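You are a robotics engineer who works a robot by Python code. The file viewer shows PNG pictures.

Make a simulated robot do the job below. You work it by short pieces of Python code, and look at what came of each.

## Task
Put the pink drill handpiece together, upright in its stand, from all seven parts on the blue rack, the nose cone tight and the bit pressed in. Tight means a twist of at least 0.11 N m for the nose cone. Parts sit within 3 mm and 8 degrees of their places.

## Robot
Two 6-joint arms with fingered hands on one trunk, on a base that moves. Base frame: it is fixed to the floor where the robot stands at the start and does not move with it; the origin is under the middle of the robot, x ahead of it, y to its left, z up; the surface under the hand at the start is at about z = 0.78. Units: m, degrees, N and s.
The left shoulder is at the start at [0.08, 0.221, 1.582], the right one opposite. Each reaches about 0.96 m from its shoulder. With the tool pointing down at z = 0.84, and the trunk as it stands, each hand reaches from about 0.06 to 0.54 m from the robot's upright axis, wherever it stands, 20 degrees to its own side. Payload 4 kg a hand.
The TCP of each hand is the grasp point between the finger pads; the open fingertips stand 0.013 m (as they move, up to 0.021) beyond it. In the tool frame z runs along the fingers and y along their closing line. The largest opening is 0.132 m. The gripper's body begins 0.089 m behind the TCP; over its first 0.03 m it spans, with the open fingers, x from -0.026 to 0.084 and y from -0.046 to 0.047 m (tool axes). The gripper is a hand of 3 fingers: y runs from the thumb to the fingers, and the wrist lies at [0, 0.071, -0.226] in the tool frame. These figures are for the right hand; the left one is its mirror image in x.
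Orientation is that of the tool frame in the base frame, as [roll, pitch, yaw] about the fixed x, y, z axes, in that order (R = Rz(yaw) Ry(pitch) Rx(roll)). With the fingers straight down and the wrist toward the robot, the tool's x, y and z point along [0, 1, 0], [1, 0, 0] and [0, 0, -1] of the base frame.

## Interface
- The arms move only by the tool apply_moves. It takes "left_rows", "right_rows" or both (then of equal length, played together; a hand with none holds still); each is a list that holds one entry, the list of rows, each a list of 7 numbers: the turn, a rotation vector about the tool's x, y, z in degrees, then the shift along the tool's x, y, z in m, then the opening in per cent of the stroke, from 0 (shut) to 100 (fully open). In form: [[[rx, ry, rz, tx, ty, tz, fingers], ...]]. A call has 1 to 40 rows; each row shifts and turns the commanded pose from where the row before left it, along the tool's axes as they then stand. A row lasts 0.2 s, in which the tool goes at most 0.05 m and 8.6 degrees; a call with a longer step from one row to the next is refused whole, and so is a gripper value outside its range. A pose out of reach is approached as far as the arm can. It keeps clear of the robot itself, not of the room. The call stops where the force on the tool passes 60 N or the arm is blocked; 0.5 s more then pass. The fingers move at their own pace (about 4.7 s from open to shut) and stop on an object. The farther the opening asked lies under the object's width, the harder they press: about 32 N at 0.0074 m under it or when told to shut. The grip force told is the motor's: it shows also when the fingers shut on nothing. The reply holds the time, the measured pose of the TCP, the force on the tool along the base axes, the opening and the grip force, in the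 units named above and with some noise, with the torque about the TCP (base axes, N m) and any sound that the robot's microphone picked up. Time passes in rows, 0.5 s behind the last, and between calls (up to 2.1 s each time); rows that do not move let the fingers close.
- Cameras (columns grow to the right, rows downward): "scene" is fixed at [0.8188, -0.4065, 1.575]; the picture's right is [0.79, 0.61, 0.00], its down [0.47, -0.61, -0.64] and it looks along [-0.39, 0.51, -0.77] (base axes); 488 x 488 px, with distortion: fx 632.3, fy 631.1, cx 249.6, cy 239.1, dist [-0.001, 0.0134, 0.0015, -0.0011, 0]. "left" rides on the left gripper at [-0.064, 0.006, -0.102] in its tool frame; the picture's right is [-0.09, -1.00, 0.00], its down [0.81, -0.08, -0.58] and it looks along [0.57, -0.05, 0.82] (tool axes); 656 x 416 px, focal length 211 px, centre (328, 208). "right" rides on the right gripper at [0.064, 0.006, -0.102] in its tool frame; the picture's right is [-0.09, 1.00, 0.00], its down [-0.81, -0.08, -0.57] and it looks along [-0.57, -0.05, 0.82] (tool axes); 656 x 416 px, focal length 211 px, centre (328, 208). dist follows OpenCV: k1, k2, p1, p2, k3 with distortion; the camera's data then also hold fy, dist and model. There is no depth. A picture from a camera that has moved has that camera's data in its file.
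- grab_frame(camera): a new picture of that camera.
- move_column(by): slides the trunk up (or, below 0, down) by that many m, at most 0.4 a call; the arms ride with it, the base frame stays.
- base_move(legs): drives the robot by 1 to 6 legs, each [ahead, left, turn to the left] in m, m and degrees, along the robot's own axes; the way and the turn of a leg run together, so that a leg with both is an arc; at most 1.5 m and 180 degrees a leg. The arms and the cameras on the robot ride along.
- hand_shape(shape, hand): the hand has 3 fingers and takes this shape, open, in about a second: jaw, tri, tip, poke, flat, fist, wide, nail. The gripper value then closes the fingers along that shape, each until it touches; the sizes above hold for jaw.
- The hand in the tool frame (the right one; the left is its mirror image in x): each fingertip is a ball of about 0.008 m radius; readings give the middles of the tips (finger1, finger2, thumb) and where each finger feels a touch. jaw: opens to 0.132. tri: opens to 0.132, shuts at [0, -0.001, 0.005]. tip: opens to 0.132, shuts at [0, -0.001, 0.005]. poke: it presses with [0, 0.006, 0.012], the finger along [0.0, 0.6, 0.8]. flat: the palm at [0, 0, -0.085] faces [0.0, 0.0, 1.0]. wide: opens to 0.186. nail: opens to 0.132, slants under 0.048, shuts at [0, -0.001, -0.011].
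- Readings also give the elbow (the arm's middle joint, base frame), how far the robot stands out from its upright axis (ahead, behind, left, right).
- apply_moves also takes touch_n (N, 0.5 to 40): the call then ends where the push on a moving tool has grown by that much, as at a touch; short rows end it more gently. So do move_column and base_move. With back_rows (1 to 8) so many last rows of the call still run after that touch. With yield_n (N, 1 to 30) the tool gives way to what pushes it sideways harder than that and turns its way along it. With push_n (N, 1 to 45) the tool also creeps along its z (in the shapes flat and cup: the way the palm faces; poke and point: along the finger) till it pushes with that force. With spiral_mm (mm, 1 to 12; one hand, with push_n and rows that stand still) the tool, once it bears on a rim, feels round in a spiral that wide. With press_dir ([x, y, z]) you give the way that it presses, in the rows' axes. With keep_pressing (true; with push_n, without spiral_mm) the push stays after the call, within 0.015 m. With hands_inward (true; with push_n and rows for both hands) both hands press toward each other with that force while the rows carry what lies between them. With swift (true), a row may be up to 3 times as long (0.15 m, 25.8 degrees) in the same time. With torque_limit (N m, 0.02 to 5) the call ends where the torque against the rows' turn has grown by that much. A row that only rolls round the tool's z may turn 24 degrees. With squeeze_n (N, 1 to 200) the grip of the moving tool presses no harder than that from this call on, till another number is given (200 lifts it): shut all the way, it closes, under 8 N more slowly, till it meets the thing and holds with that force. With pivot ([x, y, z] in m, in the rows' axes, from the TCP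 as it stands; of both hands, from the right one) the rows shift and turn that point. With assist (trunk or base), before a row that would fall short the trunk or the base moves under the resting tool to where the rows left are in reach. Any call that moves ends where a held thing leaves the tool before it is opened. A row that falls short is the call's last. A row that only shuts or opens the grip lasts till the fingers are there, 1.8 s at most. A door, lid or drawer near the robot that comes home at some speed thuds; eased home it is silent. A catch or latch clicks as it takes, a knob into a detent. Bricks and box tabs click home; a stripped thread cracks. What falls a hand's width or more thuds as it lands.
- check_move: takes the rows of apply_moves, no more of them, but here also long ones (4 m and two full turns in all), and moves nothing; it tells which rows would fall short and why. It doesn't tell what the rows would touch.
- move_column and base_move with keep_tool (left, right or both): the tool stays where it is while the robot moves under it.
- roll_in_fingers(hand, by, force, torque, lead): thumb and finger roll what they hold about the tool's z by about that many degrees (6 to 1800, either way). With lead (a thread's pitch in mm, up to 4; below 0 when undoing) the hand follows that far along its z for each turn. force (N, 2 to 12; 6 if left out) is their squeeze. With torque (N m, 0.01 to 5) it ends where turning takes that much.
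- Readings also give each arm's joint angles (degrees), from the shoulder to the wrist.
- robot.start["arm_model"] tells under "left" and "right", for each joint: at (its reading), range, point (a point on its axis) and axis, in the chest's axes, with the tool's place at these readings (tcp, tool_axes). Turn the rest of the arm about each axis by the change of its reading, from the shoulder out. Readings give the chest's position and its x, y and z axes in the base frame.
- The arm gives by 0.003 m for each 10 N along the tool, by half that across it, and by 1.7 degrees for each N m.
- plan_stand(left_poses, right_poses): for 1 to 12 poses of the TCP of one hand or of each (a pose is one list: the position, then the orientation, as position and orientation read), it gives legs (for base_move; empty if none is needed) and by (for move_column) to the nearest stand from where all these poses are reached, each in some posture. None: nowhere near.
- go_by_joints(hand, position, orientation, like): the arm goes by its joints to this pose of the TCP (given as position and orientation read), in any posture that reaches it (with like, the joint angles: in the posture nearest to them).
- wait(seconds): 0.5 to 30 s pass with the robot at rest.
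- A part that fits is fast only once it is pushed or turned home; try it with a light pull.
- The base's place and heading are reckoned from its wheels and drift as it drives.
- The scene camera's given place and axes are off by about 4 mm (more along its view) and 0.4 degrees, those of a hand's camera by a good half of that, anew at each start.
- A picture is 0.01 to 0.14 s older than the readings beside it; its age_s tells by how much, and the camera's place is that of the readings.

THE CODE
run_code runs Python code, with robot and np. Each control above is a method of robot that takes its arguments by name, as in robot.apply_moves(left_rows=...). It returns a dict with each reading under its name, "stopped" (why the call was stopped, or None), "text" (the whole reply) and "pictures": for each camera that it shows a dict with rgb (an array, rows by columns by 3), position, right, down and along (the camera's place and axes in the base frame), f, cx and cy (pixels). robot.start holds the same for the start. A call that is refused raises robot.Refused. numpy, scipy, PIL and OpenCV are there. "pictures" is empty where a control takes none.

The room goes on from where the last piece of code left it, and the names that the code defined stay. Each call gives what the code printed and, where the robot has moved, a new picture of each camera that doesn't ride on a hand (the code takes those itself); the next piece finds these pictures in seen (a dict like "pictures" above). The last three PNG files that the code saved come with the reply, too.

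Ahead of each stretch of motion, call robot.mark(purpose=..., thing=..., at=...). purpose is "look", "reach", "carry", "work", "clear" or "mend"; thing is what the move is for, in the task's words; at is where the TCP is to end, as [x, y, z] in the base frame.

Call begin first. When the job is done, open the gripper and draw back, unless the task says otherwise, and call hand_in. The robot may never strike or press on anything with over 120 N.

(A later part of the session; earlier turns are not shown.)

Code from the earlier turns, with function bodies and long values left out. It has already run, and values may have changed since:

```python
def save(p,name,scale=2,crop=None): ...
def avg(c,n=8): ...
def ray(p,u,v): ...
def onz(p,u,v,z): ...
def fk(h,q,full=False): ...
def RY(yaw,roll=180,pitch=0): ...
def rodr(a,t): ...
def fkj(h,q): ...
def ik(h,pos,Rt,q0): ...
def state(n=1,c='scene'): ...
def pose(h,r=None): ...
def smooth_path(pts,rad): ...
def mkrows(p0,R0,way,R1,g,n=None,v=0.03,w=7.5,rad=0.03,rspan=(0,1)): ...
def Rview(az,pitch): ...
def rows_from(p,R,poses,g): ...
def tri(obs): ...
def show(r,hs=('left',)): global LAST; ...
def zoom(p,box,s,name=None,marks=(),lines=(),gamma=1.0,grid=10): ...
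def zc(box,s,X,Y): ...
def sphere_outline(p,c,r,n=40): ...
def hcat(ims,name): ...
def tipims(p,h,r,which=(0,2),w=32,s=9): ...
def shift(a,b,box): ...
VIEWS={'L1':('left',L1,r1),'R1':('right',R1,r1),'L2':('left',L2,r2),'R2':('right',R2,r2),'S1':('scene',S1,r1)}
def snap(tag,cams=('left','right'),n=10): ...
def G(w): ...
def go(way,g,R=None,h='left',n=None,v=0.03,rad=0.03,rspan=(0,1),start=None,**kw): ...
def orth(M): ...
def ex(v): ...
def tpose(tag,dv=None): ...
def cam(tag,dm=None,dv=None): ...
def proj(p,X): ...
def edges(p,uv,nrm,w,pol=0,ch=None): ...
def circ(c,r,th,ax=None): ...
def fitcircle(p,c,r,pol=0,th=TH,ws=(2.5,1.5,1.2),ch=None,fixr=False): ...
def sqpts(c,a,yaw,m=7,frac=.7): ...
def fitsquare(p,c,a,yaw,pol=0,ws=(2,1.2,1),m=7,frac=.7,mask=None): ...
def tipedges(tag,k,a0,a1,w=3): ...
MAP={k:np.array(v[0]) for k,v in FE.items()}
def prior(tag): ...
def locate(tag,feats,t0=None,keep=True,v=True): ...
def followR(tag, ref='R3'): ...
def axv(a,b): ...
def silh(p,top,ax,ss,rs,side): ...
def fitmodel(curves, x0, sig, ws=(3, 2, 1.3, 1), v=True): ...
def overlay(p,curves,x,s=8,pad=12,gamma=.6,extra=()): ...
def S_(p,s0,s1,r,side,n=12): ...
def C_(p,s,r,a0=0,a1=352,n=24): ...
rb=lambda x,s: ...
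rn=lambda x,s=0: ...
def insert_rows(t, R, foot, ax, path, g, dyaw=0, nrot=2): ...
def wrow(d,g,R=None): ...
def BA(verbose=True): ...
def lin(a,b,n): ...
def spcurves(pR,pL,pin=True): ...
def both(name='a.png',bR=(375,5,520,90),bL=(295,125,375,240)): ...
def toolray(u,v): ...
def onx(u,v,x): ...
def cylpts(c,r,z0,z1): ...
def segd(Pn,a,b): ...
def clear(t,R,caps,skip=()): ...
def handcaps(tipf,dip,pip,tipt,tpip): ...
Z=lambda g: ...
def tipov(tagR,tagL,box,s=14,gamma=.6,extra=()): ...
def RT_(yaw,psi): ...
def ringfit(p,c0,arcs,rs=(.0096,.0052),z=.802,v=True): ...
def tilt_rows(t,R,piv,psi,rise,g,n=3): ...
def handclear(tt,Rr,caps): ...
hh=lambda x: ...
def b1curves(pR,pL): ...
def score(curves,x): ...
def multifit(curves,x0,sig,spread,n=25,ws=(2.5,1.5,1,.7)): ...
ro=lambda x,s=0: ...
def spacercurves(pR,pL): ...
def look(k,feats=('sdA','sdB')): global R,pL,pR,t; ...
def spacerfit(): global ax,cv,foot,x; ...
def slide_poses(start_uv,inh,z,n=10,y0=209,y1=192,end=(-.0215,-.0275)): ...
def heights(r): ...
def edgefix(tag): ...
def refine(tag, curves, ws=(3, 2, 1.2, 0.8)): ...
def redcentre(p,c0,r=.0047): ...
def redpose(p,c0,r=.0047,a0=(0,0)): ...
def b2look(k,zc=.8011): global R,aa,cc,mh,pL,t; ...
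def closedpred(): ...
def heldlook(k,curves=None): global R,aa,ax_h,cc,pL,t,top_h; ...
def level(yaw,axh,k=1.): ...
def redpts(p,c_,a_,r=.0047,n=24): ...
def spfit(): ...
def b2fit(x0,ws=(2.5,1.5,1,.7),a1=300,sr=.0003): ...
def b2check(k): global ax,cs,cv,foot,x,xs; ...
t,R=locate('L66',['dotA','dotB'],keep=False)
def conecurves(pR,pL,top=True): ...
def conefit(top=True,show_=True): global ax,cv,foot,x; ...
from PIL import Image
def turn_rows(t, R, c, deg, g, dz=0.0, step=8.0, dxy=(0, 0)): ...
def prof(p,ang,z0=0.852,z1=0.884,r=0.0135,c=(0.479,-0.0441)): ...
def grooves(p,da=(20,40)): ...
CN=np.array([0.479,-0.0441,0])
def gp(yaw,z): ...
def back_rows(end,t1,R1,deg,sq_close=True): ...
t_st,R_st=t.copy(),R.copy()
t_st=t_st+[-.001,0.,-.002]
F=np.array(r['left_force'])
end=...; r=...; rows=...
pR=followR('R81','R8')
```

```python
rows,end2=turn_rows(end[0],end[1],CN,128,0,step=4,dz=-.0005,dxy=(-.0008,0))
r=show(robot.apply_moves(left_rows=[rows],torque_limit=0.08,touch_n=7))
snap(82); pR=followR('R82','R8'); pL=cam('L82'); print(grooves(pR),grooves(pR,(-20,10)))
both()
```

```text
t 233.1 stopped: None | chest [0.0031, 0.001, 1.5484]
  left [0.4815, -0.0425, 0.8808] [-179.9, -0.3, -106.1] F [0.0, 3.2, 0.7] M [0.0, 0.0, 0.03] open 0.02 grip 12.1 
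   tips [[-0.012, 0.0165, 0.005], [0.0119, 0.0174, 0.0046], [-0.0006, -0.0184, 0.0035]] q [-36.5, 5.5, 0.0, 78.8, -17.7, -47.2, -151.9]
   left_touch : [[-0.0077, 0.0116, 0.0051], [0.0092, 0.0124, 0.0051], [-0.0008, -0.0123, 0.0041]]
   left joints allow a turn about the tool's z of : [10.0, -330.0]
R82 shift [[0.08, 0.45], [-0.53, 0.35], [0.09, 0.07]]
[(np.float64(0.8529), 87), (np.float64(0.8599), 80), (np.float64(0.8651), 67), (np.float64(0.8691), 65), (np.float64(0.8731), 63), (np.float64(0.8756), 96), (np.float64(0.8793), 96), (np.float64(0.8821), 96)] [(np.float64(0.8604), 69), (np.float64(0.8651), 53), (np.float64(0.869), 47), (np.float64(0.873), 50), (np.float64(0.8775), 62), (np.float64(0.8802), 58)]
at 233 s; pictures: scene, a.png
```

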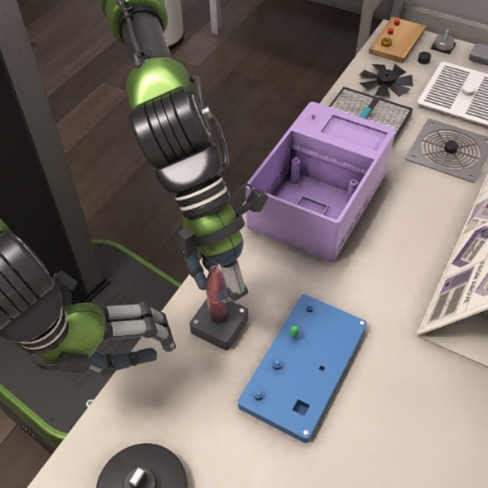

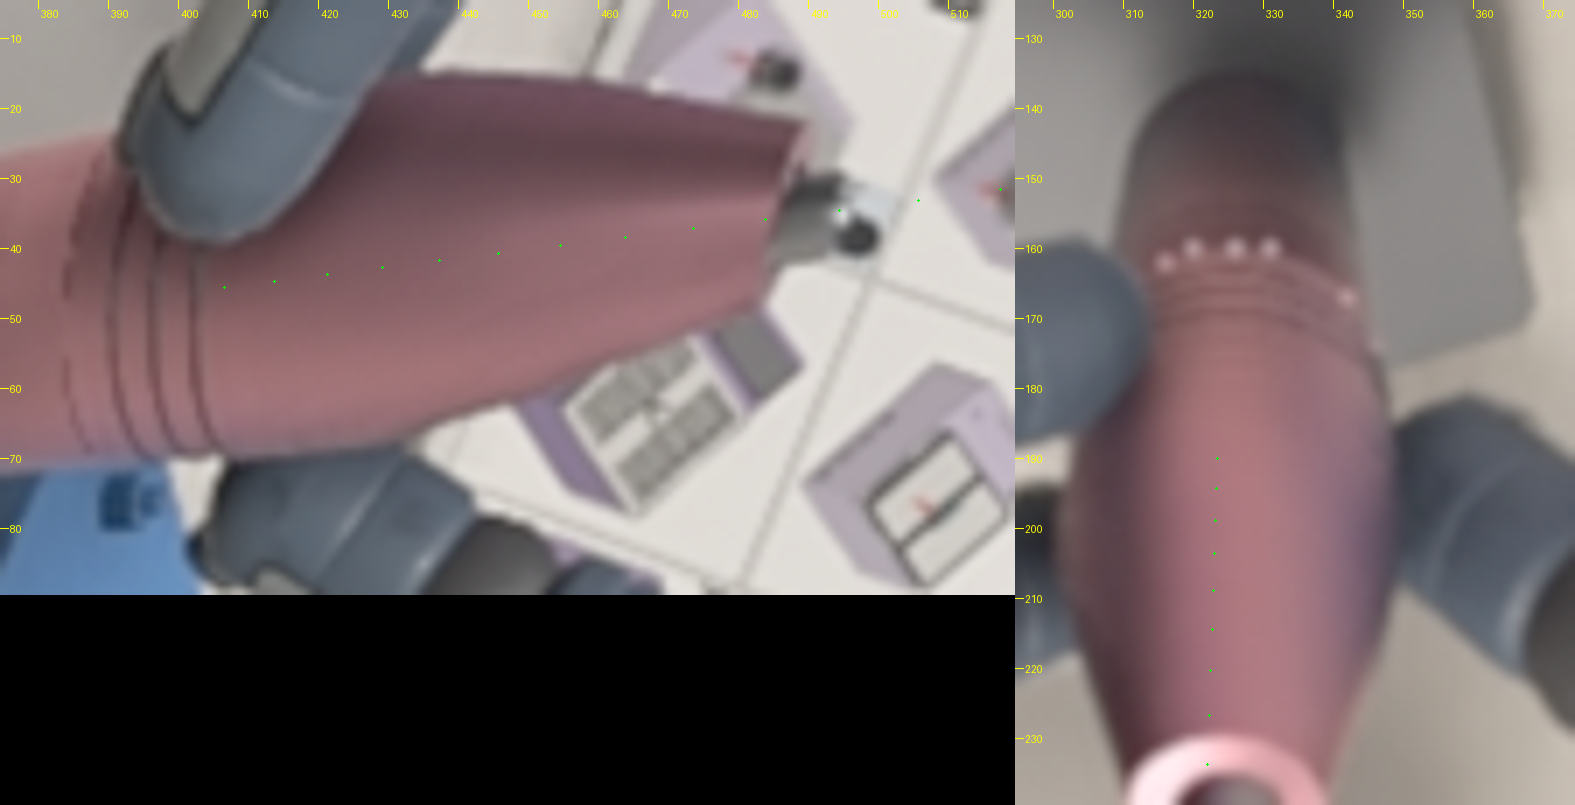

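```python
robot.mark(purpose='reach',thing='nose cone',at=[0.480,-0.045,0.879])
t_st=t+[0,0,-.0015]; R_st=R.copy()
rows=back_rows(end2,t_st,R_st,328); print(np.round(rows[-2],4))
r=show(robot.apply_moves(left_rows=[rows],squeeze_n=13))
look(83); print('axis in tool',R.T@(np.array([*CN[:2],t[2]-.005])-t))
F=np.array(r['left_force'])
if np.linalg.norm(F)<3.5 and r['left_opening']<.023:
    robot.mark(purpose='work',thing='nose cone',at=[0.479,-0.044,0.879])
    rows,end=turn_rows(t,R,CN,140,0,step=3.5,dz=-.0003)
    r=show(robot.apply_moves(left_rows=[rows],torque_limit=0.09,touch_n=7))
snap(84); pR=followR('R84','R8'); pL=cam('L84'); print(grooves(pR),grooves(pR,(-20,10)))
both()
```

```text
[-0.1299 -0.078  -0.0003 -0.0001 -0.0008  0.0004 23.4848]
t 239.8 stopped: None | chest [0.0031, -0.0012, 1.5494]
  left [0.4816, -0.043, 0.8824] [180.0, 0.1, -137.9] F [0.3, -0.5, -0.1] M [-0.02, 0.03, -0.02] open 0.0199 grip 10.2 
   tips [[-0.012, 0.0165, 0.005], [0.0119, 0.0184, 0.006], [-0.0006, -0.0184, 0.0035]] q [-31.0, 5.5, 0.0, 78.9, 14.9, -46.5, 156.5]
   left_touch : [[-0.0073, 0.0131, 0.0056], [0.0091, 0.013, 0.0048], [-0.0006, -0.0121, 0.0036]]
   left joints allow a turn about the tool's z of : [340.0, -10.0]
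R83 shift [[0.28, -0.17], [-0.28, -0.07], [0.11, -0.06]]
L83 pose [ 0.4806 -0.0444  0.8824] [-179.98    0.   -137.91] vs readings [-0.0007 -0.0003  0.0001] {'sdA': [-0.03, 0.06]}
axis in tool [0.001  0.0013 0.005 ]
t 244.2 stopped: stopped in row 18 (left hand): the torque grew by the amount asked; the commanded pose is now the measured one | chest [0.0037, -0.001, 1.5486]
  left [0.4785, -0.0451, 0.8818] [179.7, 0.0, 162.3] F [2.0, -0.5, 0.7] M [0.03, -0.01, 0.08] open 0.0195 grip 13.4 
   tips [[-0.012, 0.0165, 0.005], [0.0119, 0.0184, 0.006], [-0.0006, -0.0177, 0.0031]] q [-25.5, 14.4, 0.0, 67.4, 40.2, -78.7, 90.6]
   left_touch : [[-0.0082, 0.0125, 0.0051], [0.0086, 0.0125, 0.0045], [-0.0009, -0.0107, 0.0039]]
   left joints allow a turn about the tool's z of : [280.0, -70.0]
   stopped in row 18 (left hand) : the torque grew by the amount asked; the commanded pose is now the measured one
R84 shift [[0.29, 0.13], [-0.34, -0.03], [0.07, -0.04]]
[(np.float64(0.8533), 86), (np.float64(0.8602), 71), (np.float64(0.8658), 22), (np.float64(0.8746), 56)] [(np.float64(0.8521), 80), (np.float64(0.8652), 36), (np.float64(0.8688), 49), (np.float64(0.8727), 66), (np.float64(0.8799), 62)]
at 244 s; pictures: scene, a.png
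```

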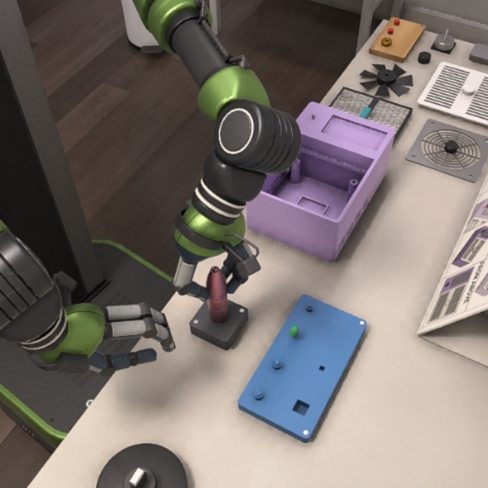

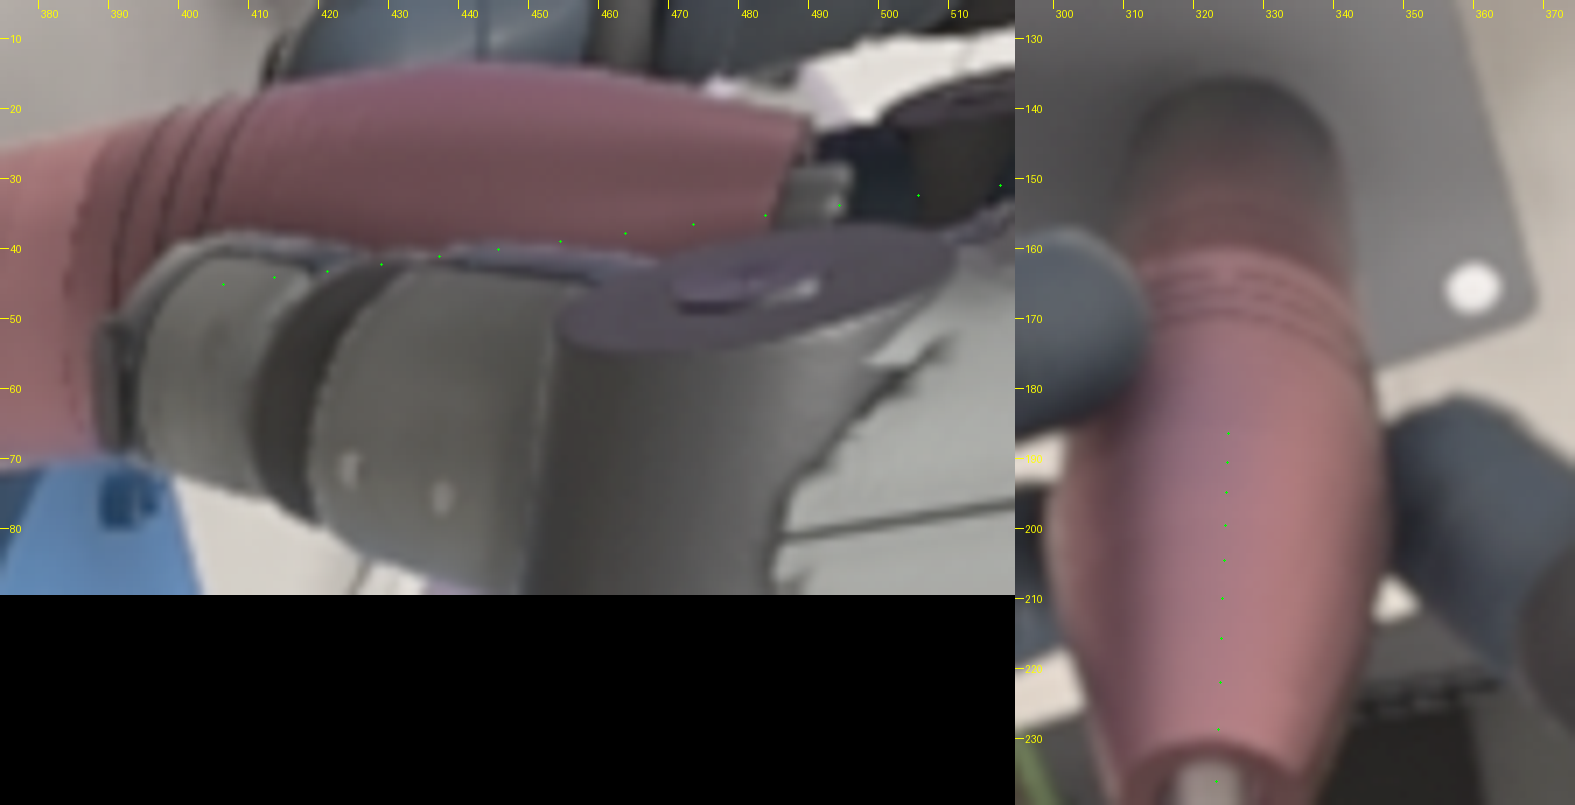

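```python
def meanFM(n=12):
    A=[]
    for i in range(n):
        g=robot.grab_frame(camera='scene')
        if 'left_moment' not in g: print(g.keys()); return
        A.append(g['left_force']+g['left_moment']+[g['left_orientation'][2]])
    A=np.array(A); print('clock',g['clock'],'mean',A.mean(0).round(3),'sd',A.std(0).round(3)); return A.mean(0)
m=meanFM(3)
```

```text
dict_keys(['stopped', 'text', 'taken', 'pictures'])
at 244 s; pictures: none, as the robot has not moved
```

```python
t,R=locate('L84',['sdA','sdB'],keep=False)
rows,end=turn_rows(t,R,CN,30,0,step=1.0)
r=show(robot.apply_moves(left_rows=[rows],torque_limit=0.07,touch_n=7))
r=show(robot.wait(seconds=0.5))
```

```text
L84 pose [ 0.479  -0.0457  0.8816] [179.7    0.01 162.27] vs readings [ 0.0004 -0.0001 -0.0001] {'sdA': [0.03, -0.11], 'sdB': [-0.03, 0.08]}
t 247.1 stopped: stopped in row 6 (left hand): the torque grew by the amount asked; the commanded pose is now the measured one | chest [0.0032, -0.0013, 1.5486]
  left [0.4786, -0.0449, 0.8818] [179.9, 0.1, 157.2] F [-0.1, -1.6, 0.4] M [0.01, -0.01, 0.08] open 0.0195 grip 13.1 
   tips [[-0.012, 0.0165, 0.005], [0.012, 0.0168, 0.0051], [0.0006, -0.0178, 0.0038]] q [-25.3, 15.5, 0.0, 65.8, 40.4, -81.6, 86.1]
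   left_touch : [[-0.0077, 0.0123, 0.0047], [0.0092, 0.0132, 0.0052], [-0.0001, -0.0113, 0.0044]]
   left joints allow a turn about the tool's z of : [270.0, -70.0]
   stopped in row 6 (left hand) : the torque grew by the amount asked; the commanded pose is now the measured one
t 247.6 stopped: None | chest [0.0032, -0.0014, 1.5486]
  left [0.4786, -0.0449, 0.8818] [179.9, 0.1, 157.2] F [-1.2, -1.5, 0.8] M [0.0, 0.0, 0.17] open 0.0195 grip 13.3 
   tips [[-0.012, 0.0165, 0.005], [0.012, 0.0168, 0.0051], [0.0006, -0.0178, 0.0038]] q [-25.3, 15.5, 0.0, 65.8, 40.4, -81.6, 86.1]
   left_mean force : [-0.69, -1.61, -0.19]
   left_touch : [[-0.0079, 0.0113, 0.0054], [0.0095, 0.0136, 0.0053], [-0.0003, -0.0106, 0.0041]]
   right_mean force : [-0.43, 0.13, 0.39]
at 248 s; pictures: scene
```

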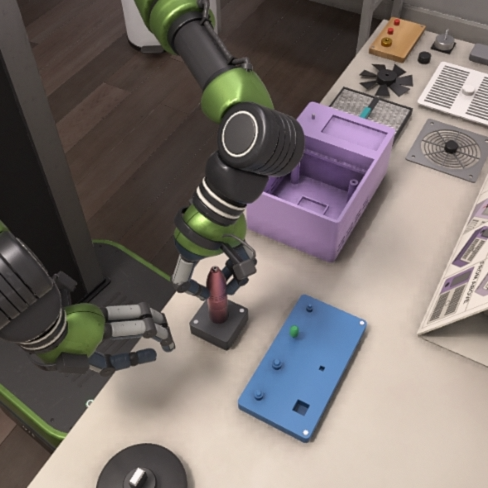

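```python
Ms=[]
for i in range(5):
    r=robot.wait(seconds=0.5); Ms.append(r['left_moment'][2])
LAST=r; print(Ms,np.mean(Ms+[.08,.17]),r['left_orientation'])
```

```text
[0.13, 0.17, 0.1, 0.12, 0.14] 0.13 [-180.0, 0.1, 157.2]
at 250 s; pictures: scene
```

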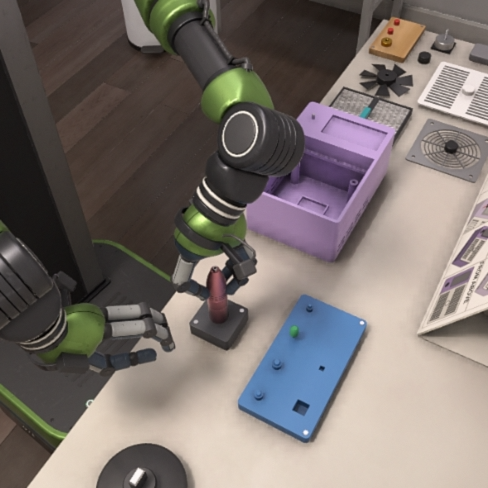

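```python
t,R=pose('left'); t=t+[.0004,-.0006,0]
rows,end=turn_rows(t,R,CN,3,0,step=1.0)
r=show(robot.apply_moves(left_rows=[rows],torque_limit=0.07))
Ms=[r['left_moment'][2]]
for i in range(3):
    r=robot.wait(seconds=0.5); Ms.append(r['left_moment'][2])
LAST=r; print(Ms,np.mean(Ms),r['left_orientation'])
look(85)
Image.fromarray(pR['rgb']).resize((1312,832),Image.LANCZOS).save('b.png')
Image.fromarray(pL['rgb']).resize((1312,832),Image.LANCZOS).save('c.png')
```

```text
t 251.3 stopped: None | chest [0.0028, -0.0015, 1.5494]
  left [0.4786, -0.0448, 0.8818] [-179.9, 0.2, 154.3] F [-0.8, -1.8, 0.1] M [0.02, 0.03, 0.13] open 0.0196 grip 13.0 
   tips [[-0.0125, 0.0162, 0.0045], [0.012, 0.0168, 0.0051], [0.0006, -0.0178, 0.0038]] q [-25.2, 16.1, 0.0, 64.9, 40.4, -83.2, 83.5]
   left_touch : [[-0.0081, 0.0119, 0.0052], [0.0096, 0.0128, 0.004], [-0.0002, -0.0112, 0.004]]
   left joints allow a turn about the tool's z of : [270.0, -70.0]
[0.13, 0.15, 0.16, 0.13] 0.14250000000000002 [-180.0, 0.1, 154.3]
R85 shift [[0.44, 0.19], [-0.25, -0.03], [0.15, -0.06]]
L85 pose [ 0.4793 -0.0454  0.8814] [-179.94    0.12  154.24] vs readings [ 0.0006 -0.0003 -0.0002] {'sdA': [-0.01, -0.02], 'sdB': [0.02, -0.05]}
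at 253 s; pictures: scene, b.png, c.png
```

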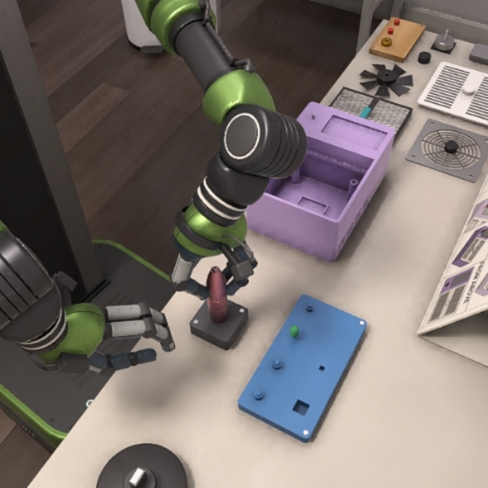

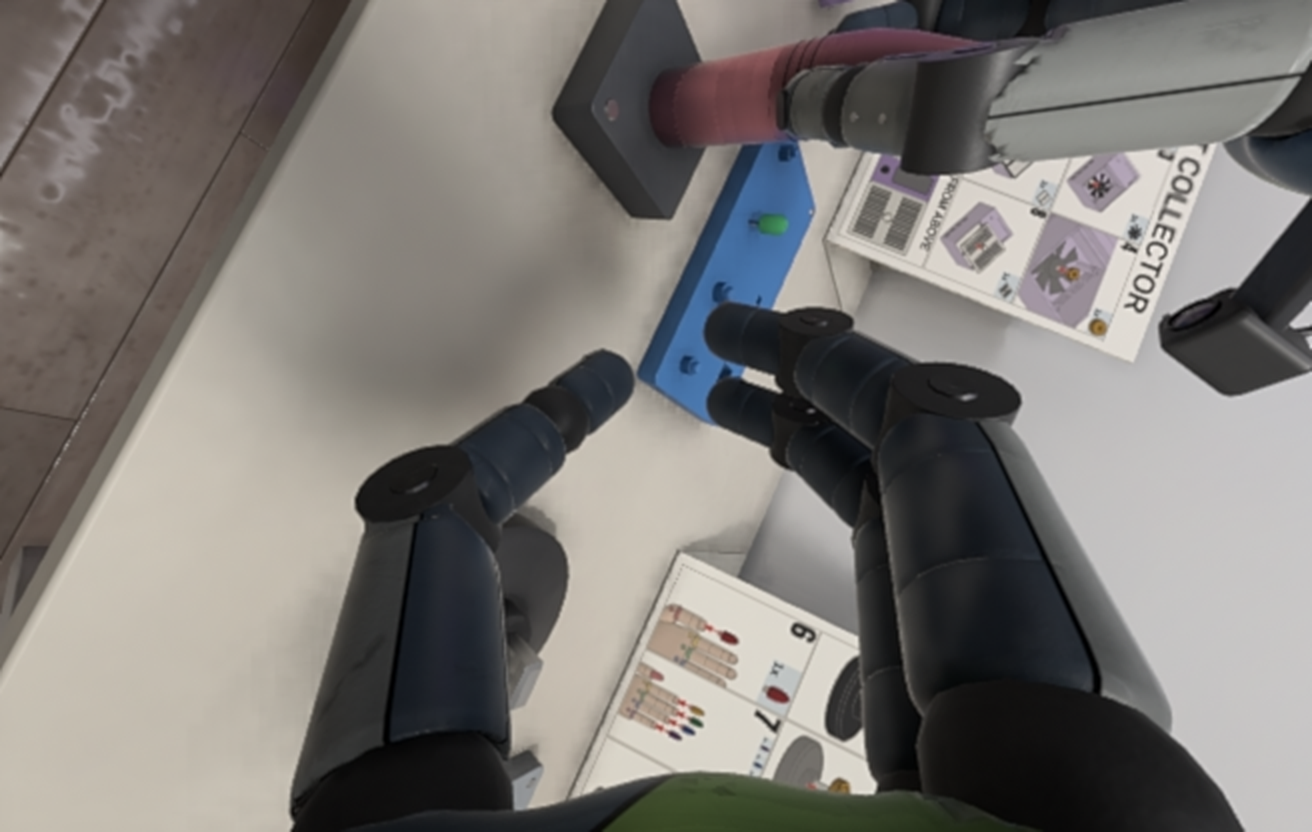

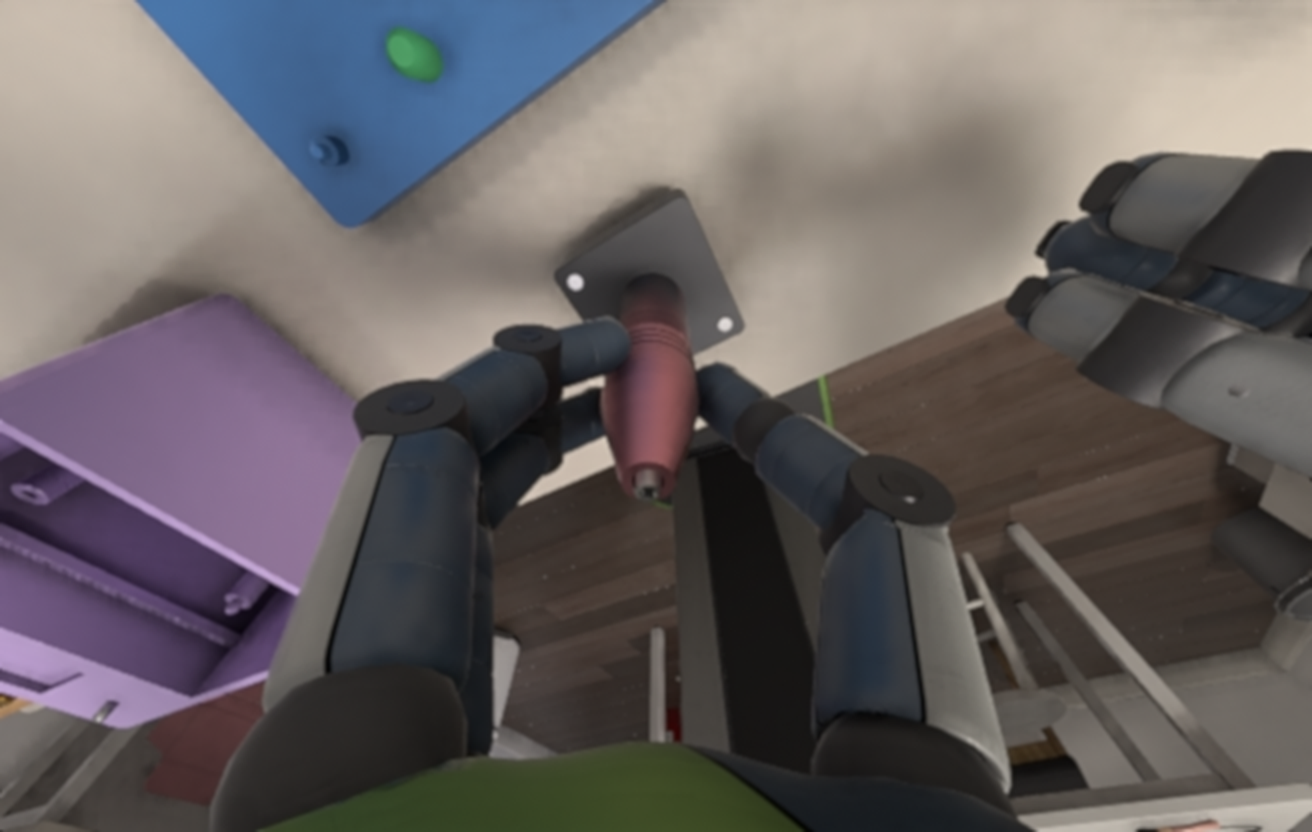

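```python
rows,end=turn_rows(t,R,CN,4,0,step=1.0)
r=show(robot.apply_moves(left_rows=[rows],torque_limit=0.06))
Ms=[r['left_moment'][2]]
for i in range(3):
    r=robot.wait(seconds=0.5); Ms.append(r['left_moment'][2])
LAST=r; print(Ms,np.mean(Ms),r['left_orientation'])
look(86)
```

```text
t 254.1 stopped: None | chest [0.0026, -0.0018, 1.5495]
  left [0.4786, -0.0448, 0.8814] [180.0, 0.0, 150.2] F [-1.8, -0.8, 2.2] M [0.0, 0.03, 0.2] open 0.0197 grip 12.9 
   tips [[-0.0125, 0.0162, 0.0045], [0.012, 0.0168, 0.0051], [0.0006, -0.0178, 0.0038]] q [-25.2, 17.2, 0.0, 63.2, 40.0, -85.4, 80.4]
   left_touch : [[-0.0083, 0.0118, 0.0051], [0.0075, 0.0132, 0.0054], [-0.0004, -0.0121, 0.0048]]
   left joints allow a turn about the tool's z of : [270.0, -80.0]
[0.2, 0.17, 0.2, 0.17] 0.18500000000000003 [180.0, -0.1, 150.2]
R86 shift [[0.47, 0.3], [-0.26, 0.04], [0.14, -0.07]]
L86 pose [ 0.4793 -0.0455  0.8814] [179.97  -0.05 150.21] vs readings [ 0.0006  0.0004 -0.0004] {'sdA': [0.02, 0.07], 'sdB': [-0.09, -0.13]}
at 256 s; pictures: scene
```

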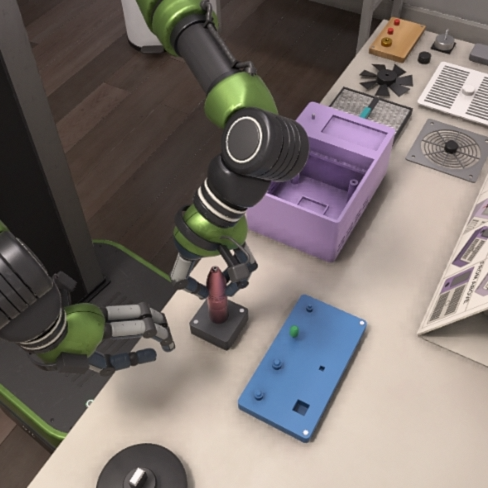

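```python
B=MAP['bit']; L=[]
for k in VIEWS:
    if k[0]=='S': continue
    try: p=cam(k)
    except Exception as e: continue
    d=(B-p['position'])@p['along']; uv=proj(p,B-[0,0,.008])
    if d>0 and 20<uv[0]<636 and 20<uv[1]<396: L.append((round(float(d),3),k,uv.round().tolist(),round(float(np.degrees(np.arcsin((p['position']-B)[2]/np.linalg.norm(p['position']-B)))))))
L.sort(); print(L[:40])
ims=[]
for d,k,uv,el in L[:12:2]+[l for l in L if l[1]=='R86']:
    p=cam(k); ims.append(zoom(p,(uv[0]-20,uv[1]-22,uv[0]+20,uv[1]+22),6,gamma=.8,marks=[proj(p,B)]))
hcat(ims,'a.png')
```

```text
[(0.087, 'L42', [127.0, 171.0], 39), (0.087, 'L43', [127.0, 172.0], 38), (0.091, 'L35', [456.0, 187.0], 45), (0.092, 'L34', [453.0, 182.0], 46), (0.099, 'L36', [445.0, 179.0], 48), (0.11, 'L41', [153.0, 195.0], 39), (0.112, 'L33', [432.0, 162.0], 54), (0.114, 'L44', [118.0, 249.0], 27), (0.116, 'L45', [119.0, 249.0], 27), (0.12, 'L22', [257.0, 265.0], 35), (0.121, 'L26', [253.0, 264.0], 35), (0.122, 'L27', [190.0, 267.0], 30), (0.123, 'L25', [254.0, 261.0], 35), (0.125, 'L21', [260.0, 256.0], 37), (0.125, 'L85', [207.0, 27.0], 65), (0.128, 'L86', [201.0, 38.0], 63), (0.134, 'L23', [264.0, 243.0], 40), (0.134, 'L24', [265.0, 244.0], 40), (0.138, 'L28', [206.0, 243.0], 27), (0.138, 'L76', [460.0, 71.0], 61), (0.138, 'L78', [462.0, 73.0], 61), (0.138, 'L82', [461.0, 73.0], 61), (0.139, 'L79', [459.0, 74.0], 61), (0.142, 'L65', [348.0, 248.0], 41), (0.143, 'L73', [193.0, 77.0], 59), (0.144, 'L64', [348.0, 245.0], 42), (0.145, 'L46', [157.0, 209.0], 21), (0.145, 'L48', [160.0, 211.0], 22), (0.145, 'L50', [160.0, 212.0], 22), (0.146, 'L49', [160.0, 210.0], 22), (0.146, 'L51', [157.0, 212.0], 22), (0.146, 'L52', [157.0, 211.0], 22), (0.147, 'L29', [222.0, 237.0], 30), (0.147, 'L47', [161.0, 210.0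], 22), (0.148, 'L53', [160.0, 209.0], 22), (0.149, 'L54', [162.0, 208.0], 23), (0.151, 'L8', [326.0, 46.0], 87), (0.152, 'L10', [332.0, 255.0], 40), (0.152, 'L11', [329.0, 256.0], 40), (0.156, 'L55', [198.0, 200.0], 29)]
at 256 s; pictures: a.png
```

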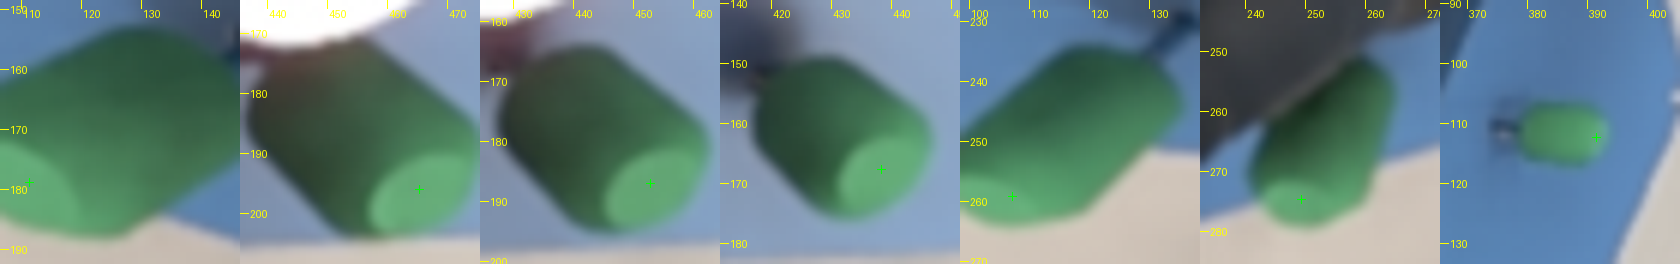

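```python
tags=['L42','L36','L44','L46','L65','L10','R86']; PS={k:cam(k) for k in tags}
def bitcurves(ps,shank=False):
    c=[]
    for p in ps:
        c+=[S_(p,.003,.012,lambda x,s:x[5]+0*s,1,8),S_(p,.003,.012,lambda x,s:x[5]+0*s,-1,8),C_(p,0,lambda x:x[6])]
    return c
cvb=bitcurves(PS.values())
xb=fitmodel(cvb,[*B,0,0,.0055,.004],[.002,.002,.002,.05,.05,.001,.001],ws=(2,1.5,1,.8))
axb=axv(*xb[3:5]); ims=[]
for k in ('L42','L44','L46','R86'):
    p=PS[k]; ims.append(overlay(p,cvb,xb,7,14,extra=[circ(xb[:3]-.002*axb,xb[5],np.radians(np.arange(0,360,20)),axb),circ(xb[:3]-.014*axb,xb[5],np.radians(np.arange(0,360,20)),axb),xb[:3]-np.outer([.016,.020,.0245],axb)]))
hcat(ims,'a.png')
```

```text
fit [ 0.5816 -0.0039  0.821   0.0077 -0.0402  0.0058  0.0036] 
  sd [0.0001 0.0001 0.0001 0.0097 0.0085 0.     0.    ] [(4, -0.55), (8, -0.12), (15, 0.14), (8, -0.06), (8, 0.09), (21, -0.02), (8, 0.38), (7, 0.52), (19, -0.08), (4, -0.03), (0, None), (7, 0.25), (8, 0.15), (8, -0.17), (21, -0.03), (8, 0.09), (8, -0.16), (20, -0.06), (8, -0.3), (8, 0.17), (21, -0.08)]
at 256 s; pictures: a.png
```

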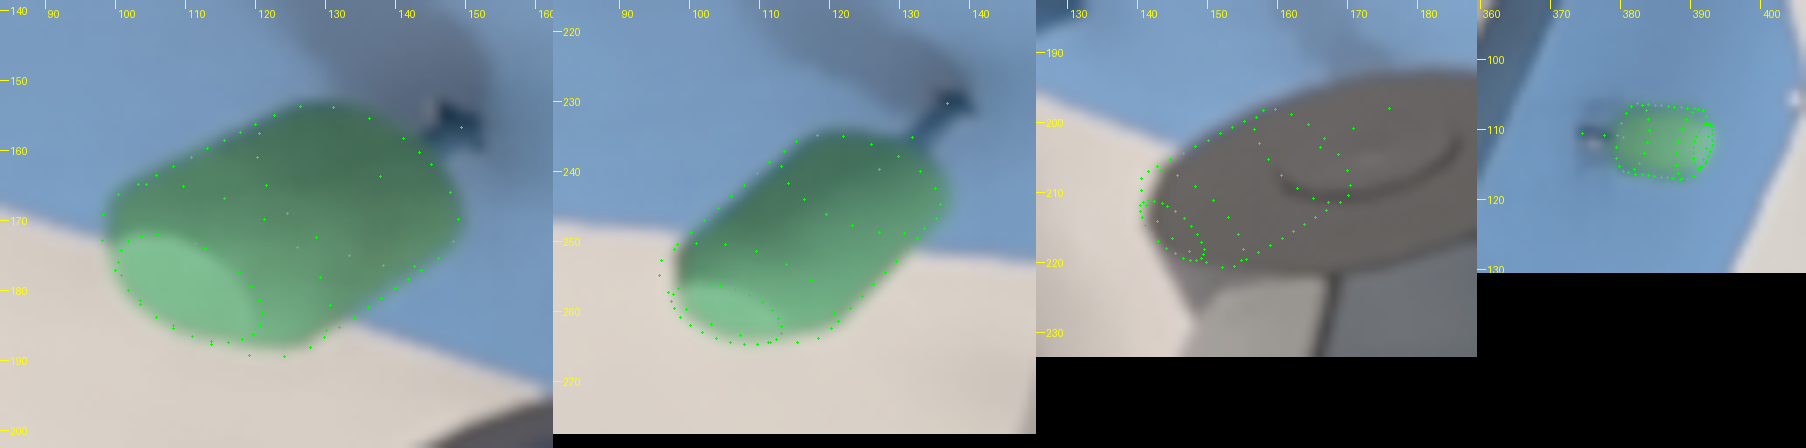

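```python
tags=['L42','L36','L44','L65','L10','R86']
cvb=bitcurves([PS[k] for k in tags])
xb=fitmodel(cvb,[*B,0,0,.0055,.004],[.002,.002,.002,.05,.05,.001,.001],ws=(2,1.5,1,.8)); axb=axv(*xb[3:5])
ql=LAST['left_joint angles']
for cz in (1.549,1.50,1.47,1.44):
    for y in (150,165,180,195,210):
        q,e,s=ik('left',np.array([.577,-.004,.817])-[.0065,-.001,cz],RY(y),ql)
        q2,e2,s2=ik('left',np.array([.474,-.044,.975])-[.0065,-.001,cz],RY(y),ql)
        q3,e3,s3=ik('left',np.array([.577,-.004,.915])-[.0065,-.001,1.549],RY(y),ql)
        print(cz,y,np.round(q),round(e,4),round(s,3),'|',np.round(q2),round(e2,4),round(s2,3),'|',round(e3,4),round(s3,3))
```

```text
fit [ 0.5816 -0.0038  0.821   0.0085 -0.0373  0.0058  0.0035] 
  sd [0.0001 0.0001 0.0001 0.0097 0.0086 0.     0.    ] [(4, -0.5), (8, -0.13), (17, 0.11), (8, -0.08), (8, 0.1), (21, -0.01), (8, 0.39), (7, 0.53), (19, -0.06), (8, 0.15), (8, -0.17), (21, -0.05), (8, 0.11), (8, -0.14), (20, -0.05), (8, -0.29), (8, 0.2), (20, -0.09)]
1.549 150 [-17.  36.   0.  23.  39. -74.  61.] 0.0324 0.018 | [-25.  14.   0.  83.  40. -98.  91.] 0.0 0.138 | 0.0 0.069
1.549 165 [-17.  35.   0.  23.  44. -65.  71.] 0.0199 0.017 | [-25.  11.   0.  87.  39. -90. 103.] 0.0 0.144 | 0.0 0.085
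1.549 180 [-17.  42.   0.   7.  53. -49.  71.] 0.0051 0.01 | [-26.   9.   0.  90.  36. -81. 116.] 0.0 0.143 | 0.0 0.099
1.549 195 [-18.  31.   0.  28.  48. -46.  93.] 0.0 0.033 | [-28.   6.   0.  93.  30. -72. 130.] 0.0 0.132 | 0.0001 0.109
1.549 210 [-20.  26.   0.  37.  42. -39. 112.] 0.0001 0.051 | [-30.   4.   0.  95.  21. -66. 147.] 0.0 0.12 | 0.0 0.11
1.5 150 [-17.  42.   0.  17.  41. -75.  61.] 0.0001 0.01 | [ -25.   15.    0.   90.   42. -104.   96.] 0.0 0.148 | 0.0 0.069
1.5 165 [-17.  33.   0.  35.  42. -72.  77.] 0.0 0.049 | [-25.  12.   0.  94.  40. -96. 108.] 0.0001 0.152 | 0.0 0.085
1.5 180 [-17.  27.   0.  44.  43. -65.  91.] 0.0 0.069 | [-26.   9.   0.  97.  35. -87. 121.] 0.0 0.151 | 0.0 0.099
1.5 195 [-18.  23.   0.  51.  40. -57. 106.] 0.0 0.083 | [-28.   7.   0. 100.  29. -79. 134.] 0.0001 0.141 | 0.0001 0.109
1.5 210 [-19.  20.   0.  56.  34. -49. 123.] 0.0 0.089 | [-30.   5.   0. 102.  20. -73. 150.] 0.0 0.131 | 0.0 0.11
1.47 150 [-17.  34.   0.  39.  39. -85.  69.] 0.0001 0.055 | [ -25.   16.    0.   94.   42. -108.  100.] 0.0 0.152 | 0.0 0.069
1.47 165 [-17.  29.   0.  47.  41. -78.  82.] 0.0 0.074 | [-25.  13.   0.  98.  40. -99. 111.] 0.0 0.156 | 0.0 0.085
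1.47 180 [-17.  25.   0.  54.  41. -70.  96.] 0.0 0.089 | [-26.  10.   0. 101.  35. -91. 124.] 0.0 0.155 | 0.0 0.099
1.47 195 [-18.  21.   0.  60.  38. -62. 111.] 0.0 0.1 | [-28.   8.   0. 104.  29. -84. 137.] 0.0 0.147 | 0.0001 0.109
1.47 210 [-19.  18.   0.  63.  31. -54. 127.] 0.0 0.103 | [-30.   7.   0. 106.  20. -78. 152.] 0.0 0.137 | 0.0 0.11
1.44 150 [-17.  31.   0.  49.  39. -91.  74.] 0.0 0.076 | [ -25.   17.    0.   97.   44. -111.  103.] 0.0 0.156 | 0.0 0.069
1.44 165 [-17.  27.   0.  56.  40. -83.  87.] 0.0 0.091 | [ -25.   14.    0.  101.   41. -103.  114.] 0.0 0.159 | 0.0 0.085
1.44 180 [-17.  23.   0.  62.  40. -75. 100.] 0.0 0.104 | [-26.  12.   0. 104.  35. -95. 126.] 0.0 0.158 | 0.0 0.099
1.44 195 [-18.  20.   0.  67.  36. -67. 114.] 0.0 0.114 | [-28.  10.   0. 107.  28. -88. 139.] 0.0 0.151 | 0.0001 0.109
1.44 210 [-19.  17.   0.  70.  29. -59. 131.] 0.0 0.114 | [-30.   8.   0. 110.  19. -82. 153.] 0.0001 0.143 | 0.0 0.11
at 256 s; pictures: none, as the robot has not moved
```

```python
RB=RY(165); PIN=np.array([-.006,-.0005,.0045])
Hc=xb[:3]-axb*.008; TB=Hc-RB@PIN; print(Hc,TB)
robot.mark(purpose='clear',thing='nose cone',at=[0.479,-0.045,0.95])
rows=[Z(G(.04))]+mkrows(t,R,[[t[0],t[1],.962],[TB[0],TB[1],.95],[TB[0],TB[1],.935]],RB,lambda u:G(.04 if u<.55 else .028),n=18,rad=.022,rspan=(.3,1))
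print(robot.check_move(left_rows=[rows])['text'])
p=t.copy();Q=R.copy()
for w in rows:
    p=p+Q@np.array(w[3:6]); Q=Q@ex(np.radians(w[:3])); print(p.round(3),end=' ')
```

```text
[ 0.5816 -0.0035  0.813 ] [ 0.5759 -0.0015  0.8175]
every row is in reach
left fingertips at the last pose, as now bent (base frame): [[0.591, 0.011, 0.93], [0.569, 0.018, 0.93], [0.571, -0.019, 0.931]]
[ 0.479 -0.045  0.881] [ 0.479 -0.045  0.883] [ 0.479 -0.045  0.888] [ 0.479 -0.045  0.895] [ 0.479 -0.045  0.905] [ 0.479 -0.045  0.917] [ 0.479 -0.045  0.93 ] [ 0.48  -0.045  0.945] [ 0.487 -0.042  0.958] [ 0.5   -0.036  0.959] [ 0.515 -0.029  0.958] [ 0.528 -0.023  0.956] [ 0.542 -0.017  0.954] [ 0.554 -0.012  0.953] [ 0.564 -0.007  0.951] [ 0.573 -0.003  0.948] [ 0.576 -0.002  0.941] [ 0.576 -0.002  0.937] [ 0.576 -0.002  0.935]
at 256 s; pictures: scene
```

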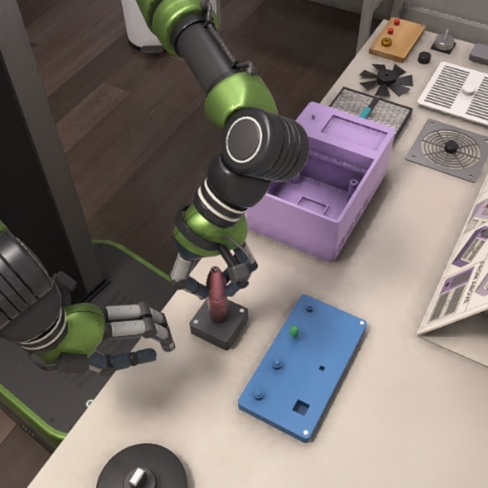

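```python
robot.mark(purpose='reach',thing='bit',at=[float(v) for v in TB])
r=show(robot.apply_moves(left_rows=[rows]))
if r['stopped'] is None:
    r=show(robot.move_column(by=-0.09,keep_tool='right'),('left','right'))
look(87,('dotA','dotB'))
Image.fromarray(pR['rgb']).resize((1312,832),Image.LANCZOS).save('b.png')
Image.fromarray(pL['rgb']).resize((1312,832),Image.LANCZOS).save('c.png')
```

```text
t 260.5 stopped: None | chest [0.0038, 0.0007, 1.5479]
  left [0.5763, -0.0011, 0.9358] [179.6, 0.2, 164.8] F [-0.7, 1.1, 0.4] M [-0.03, 0.01, 0.02] open 0.0289 grip 0.1 
   tips [[-0.0118, 0.0221, 0.0045], [0.0127, 0.0214, 0.0042], [-0.0003, -0.0233, 0.004]] q [-16.8, 25.4, 0.0, 60.4, 39.9, -85.5, 88.3]
   left joints allow a turn about the tool's z of : [90.0, -70.0]
t 262.5 stopped: None | chest [0.0034, -0.0004, 1.4578]
  left [0.5755, -0.0017, 0.8465] [179.7, 0.2, 164.8] F [0.0, 0.8, -0.1] M [0.02, 0.0, -0.03] open 0.0289 grip 0.1 
   tips [[-0.0118, 0.0221, 0.0045], [0.0127, 0.0214, 0.0042], [-0.0003, -0.0233, 0.004]] q [-16.8, 25.3, 0.0, 60.5, 39.9, -85.6, 88.4]
  right [0.4758, -0.1611, 0.8802] [129.9, 0.0, 147.1] F [0.8, 0.8, -0.2] M [-0.04, 0.01, 0.01] open 0.0193 grip 0.1 
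   tips [[0.0112, 0.018, 0.0043], [-0.0116, 0.0179, 0.0057], [0.0001, -0.0183, 0.0043]] q [8.2, -8.3, 0.0, 104.5, 9.1, -91.8, -64.6]
R87 shift [[0.09, 0.61], [-0.66, 0.27], [0.04, -0.03]]
L87 pose [ 0.5751 -0.0015  0.8467] [179.7    0.17 164.79] vs readings [-0.0007  0.0008  0.0004] {'dotA': [-0.05, 0.06]}
at 263 s; pictures: scene, b.png, c.png
```

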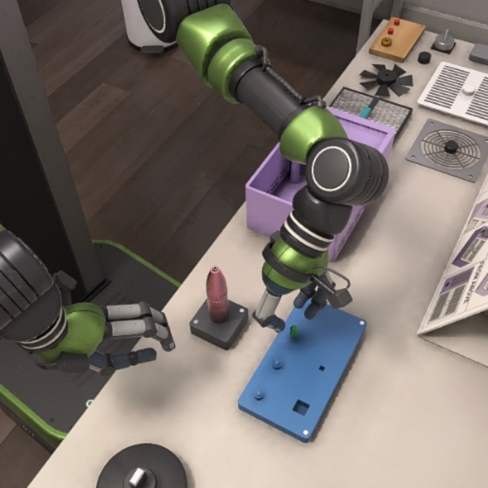

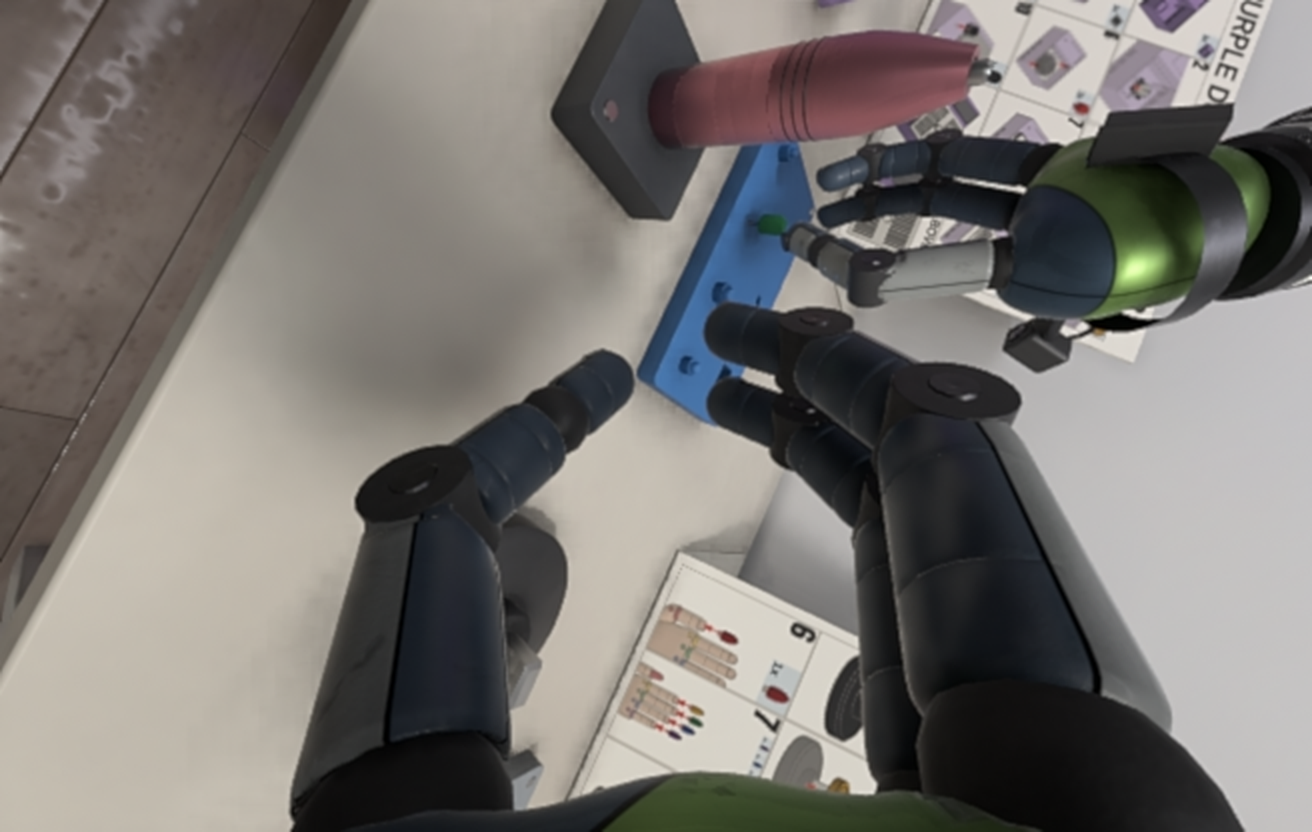

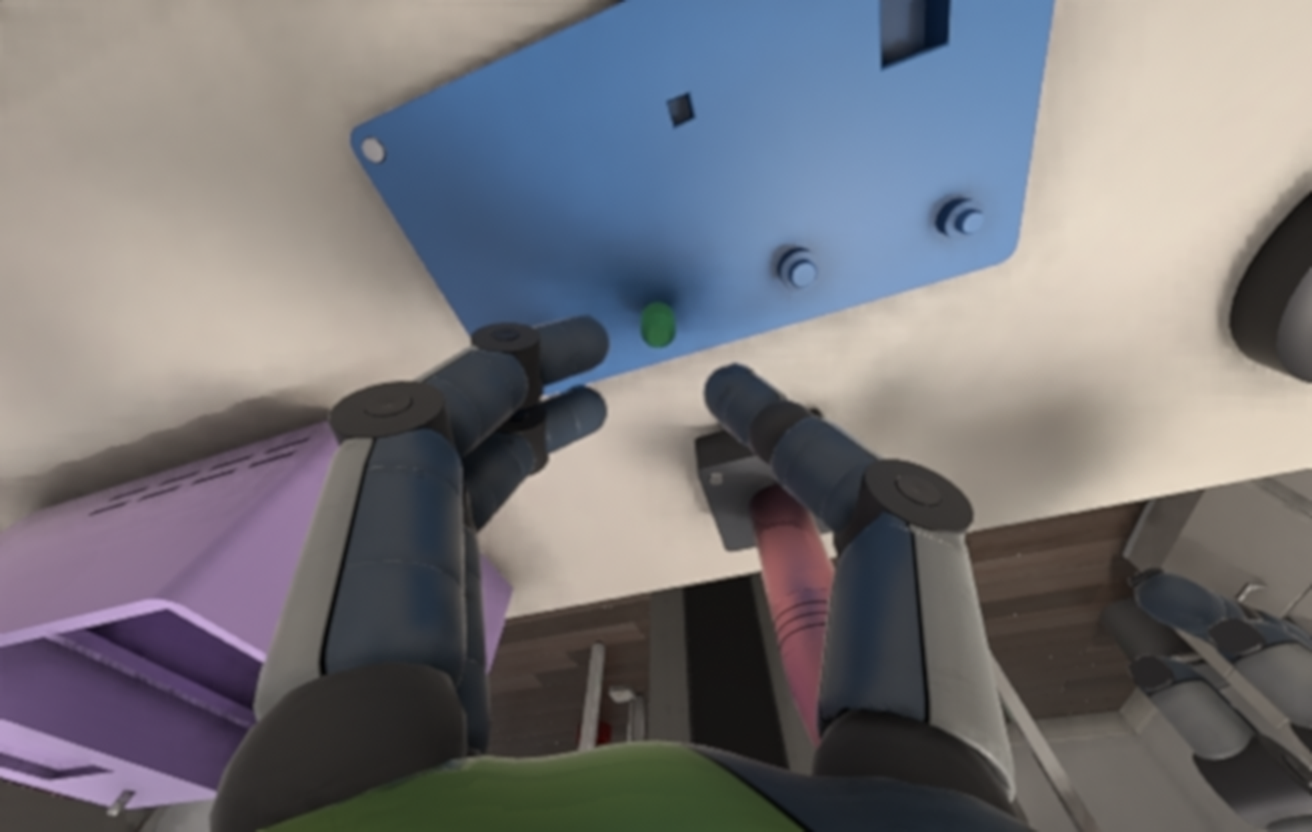

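```python
def bitrel():
    global xr
    cv=bitcurves([pL]); xr=fitmodel(cv,xb,[.002,.002,.0001,.002,.002,.0001,.0001],ws=(2.5,1.5,1,.8))
    h=xr[:3]-axv(*xr[3:5])*.008; print('head centre',h,'in tool',R.T@(h-t)); return h,cv
h,cv=bitrel(); im1=overlay(pL,cv,xr,8,14)
d=(h-R@PIN)-t; print(d)
if np.linalg.norm(h-Hc)<.0015:
    r=go([t+[d[0],d[1],-.012],t+d],lambda u:G(.028 if u<.3 else .020),R=R,start=(t,R),n=8,rad=.005)
    look(88,('dotA','dotB')); h,cv=bitrel()
    hcat([im1,overlay(pL,cv,xr,8,40),zoom(pR,(360,75,440,150),8,gamma=.7)],'a.png')
```

```text
fit [ 0.5812 -0.0037  0.821   0.0085 -0.0373  0.0059  0.0039] 
  sd [0.0002 0.0001 0.0001 0.002  0.002  0.0001 0.0001] [(8, -0.11), (8, 0.02), (13, 0.17)]
head centre [ 0.5811 -0.0034  0.813 ] in tool [-0.0062 -0.0005  0.0337]
[ 0.0003  0.0001 -0.0292]
t 264.5 stopped: None | chest [0.0033, -0.0004, 1.4578]
  left [0.5748, -0.0015, 0.8158] [179.7, 0.2, 164.7] F [-1.3, 0.7, -0.4] M [-0.05, 0.01, -0.02] open 0.0199 grip 0.0 
   tips [[-0.0127, 0.0176, 0.0062], [0.013, 0.018, 0.005], [-0.0004, -0.019, 0.0031]] q [-16.8, 26.9, 0.0, 52.9, 40.3, -80.9, 84.3]
   left joints allow a turn about the tool's z of : [50.0, -70.0]
R88 shift [[0.07, 0.41], [-0.54, 0.2], [0.07, -0.02]]
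L88 pose [ 0.5752 -0.0012  0.8163] [179.72   0.19 164.72] vs readings [0.0007 0.0007 0.0005] {'dotA': [-0.04, -0.01]}
fit [ 0.5813 -0.0035  0.821   0.0085 -0.037   0.0059  0.0037] 
  sd [0.0001 0.0001 0.0001 0.002  0.0021 0.0001 0.0001] [(8, -0.02), (8, 0.12), (16, 0.09)]
head centre [ 0.5813 -0.0032  0.813 ] in tool [-0.0064 -0.0004  0.0033]
at 265 s; pictures: scene, a.png
```

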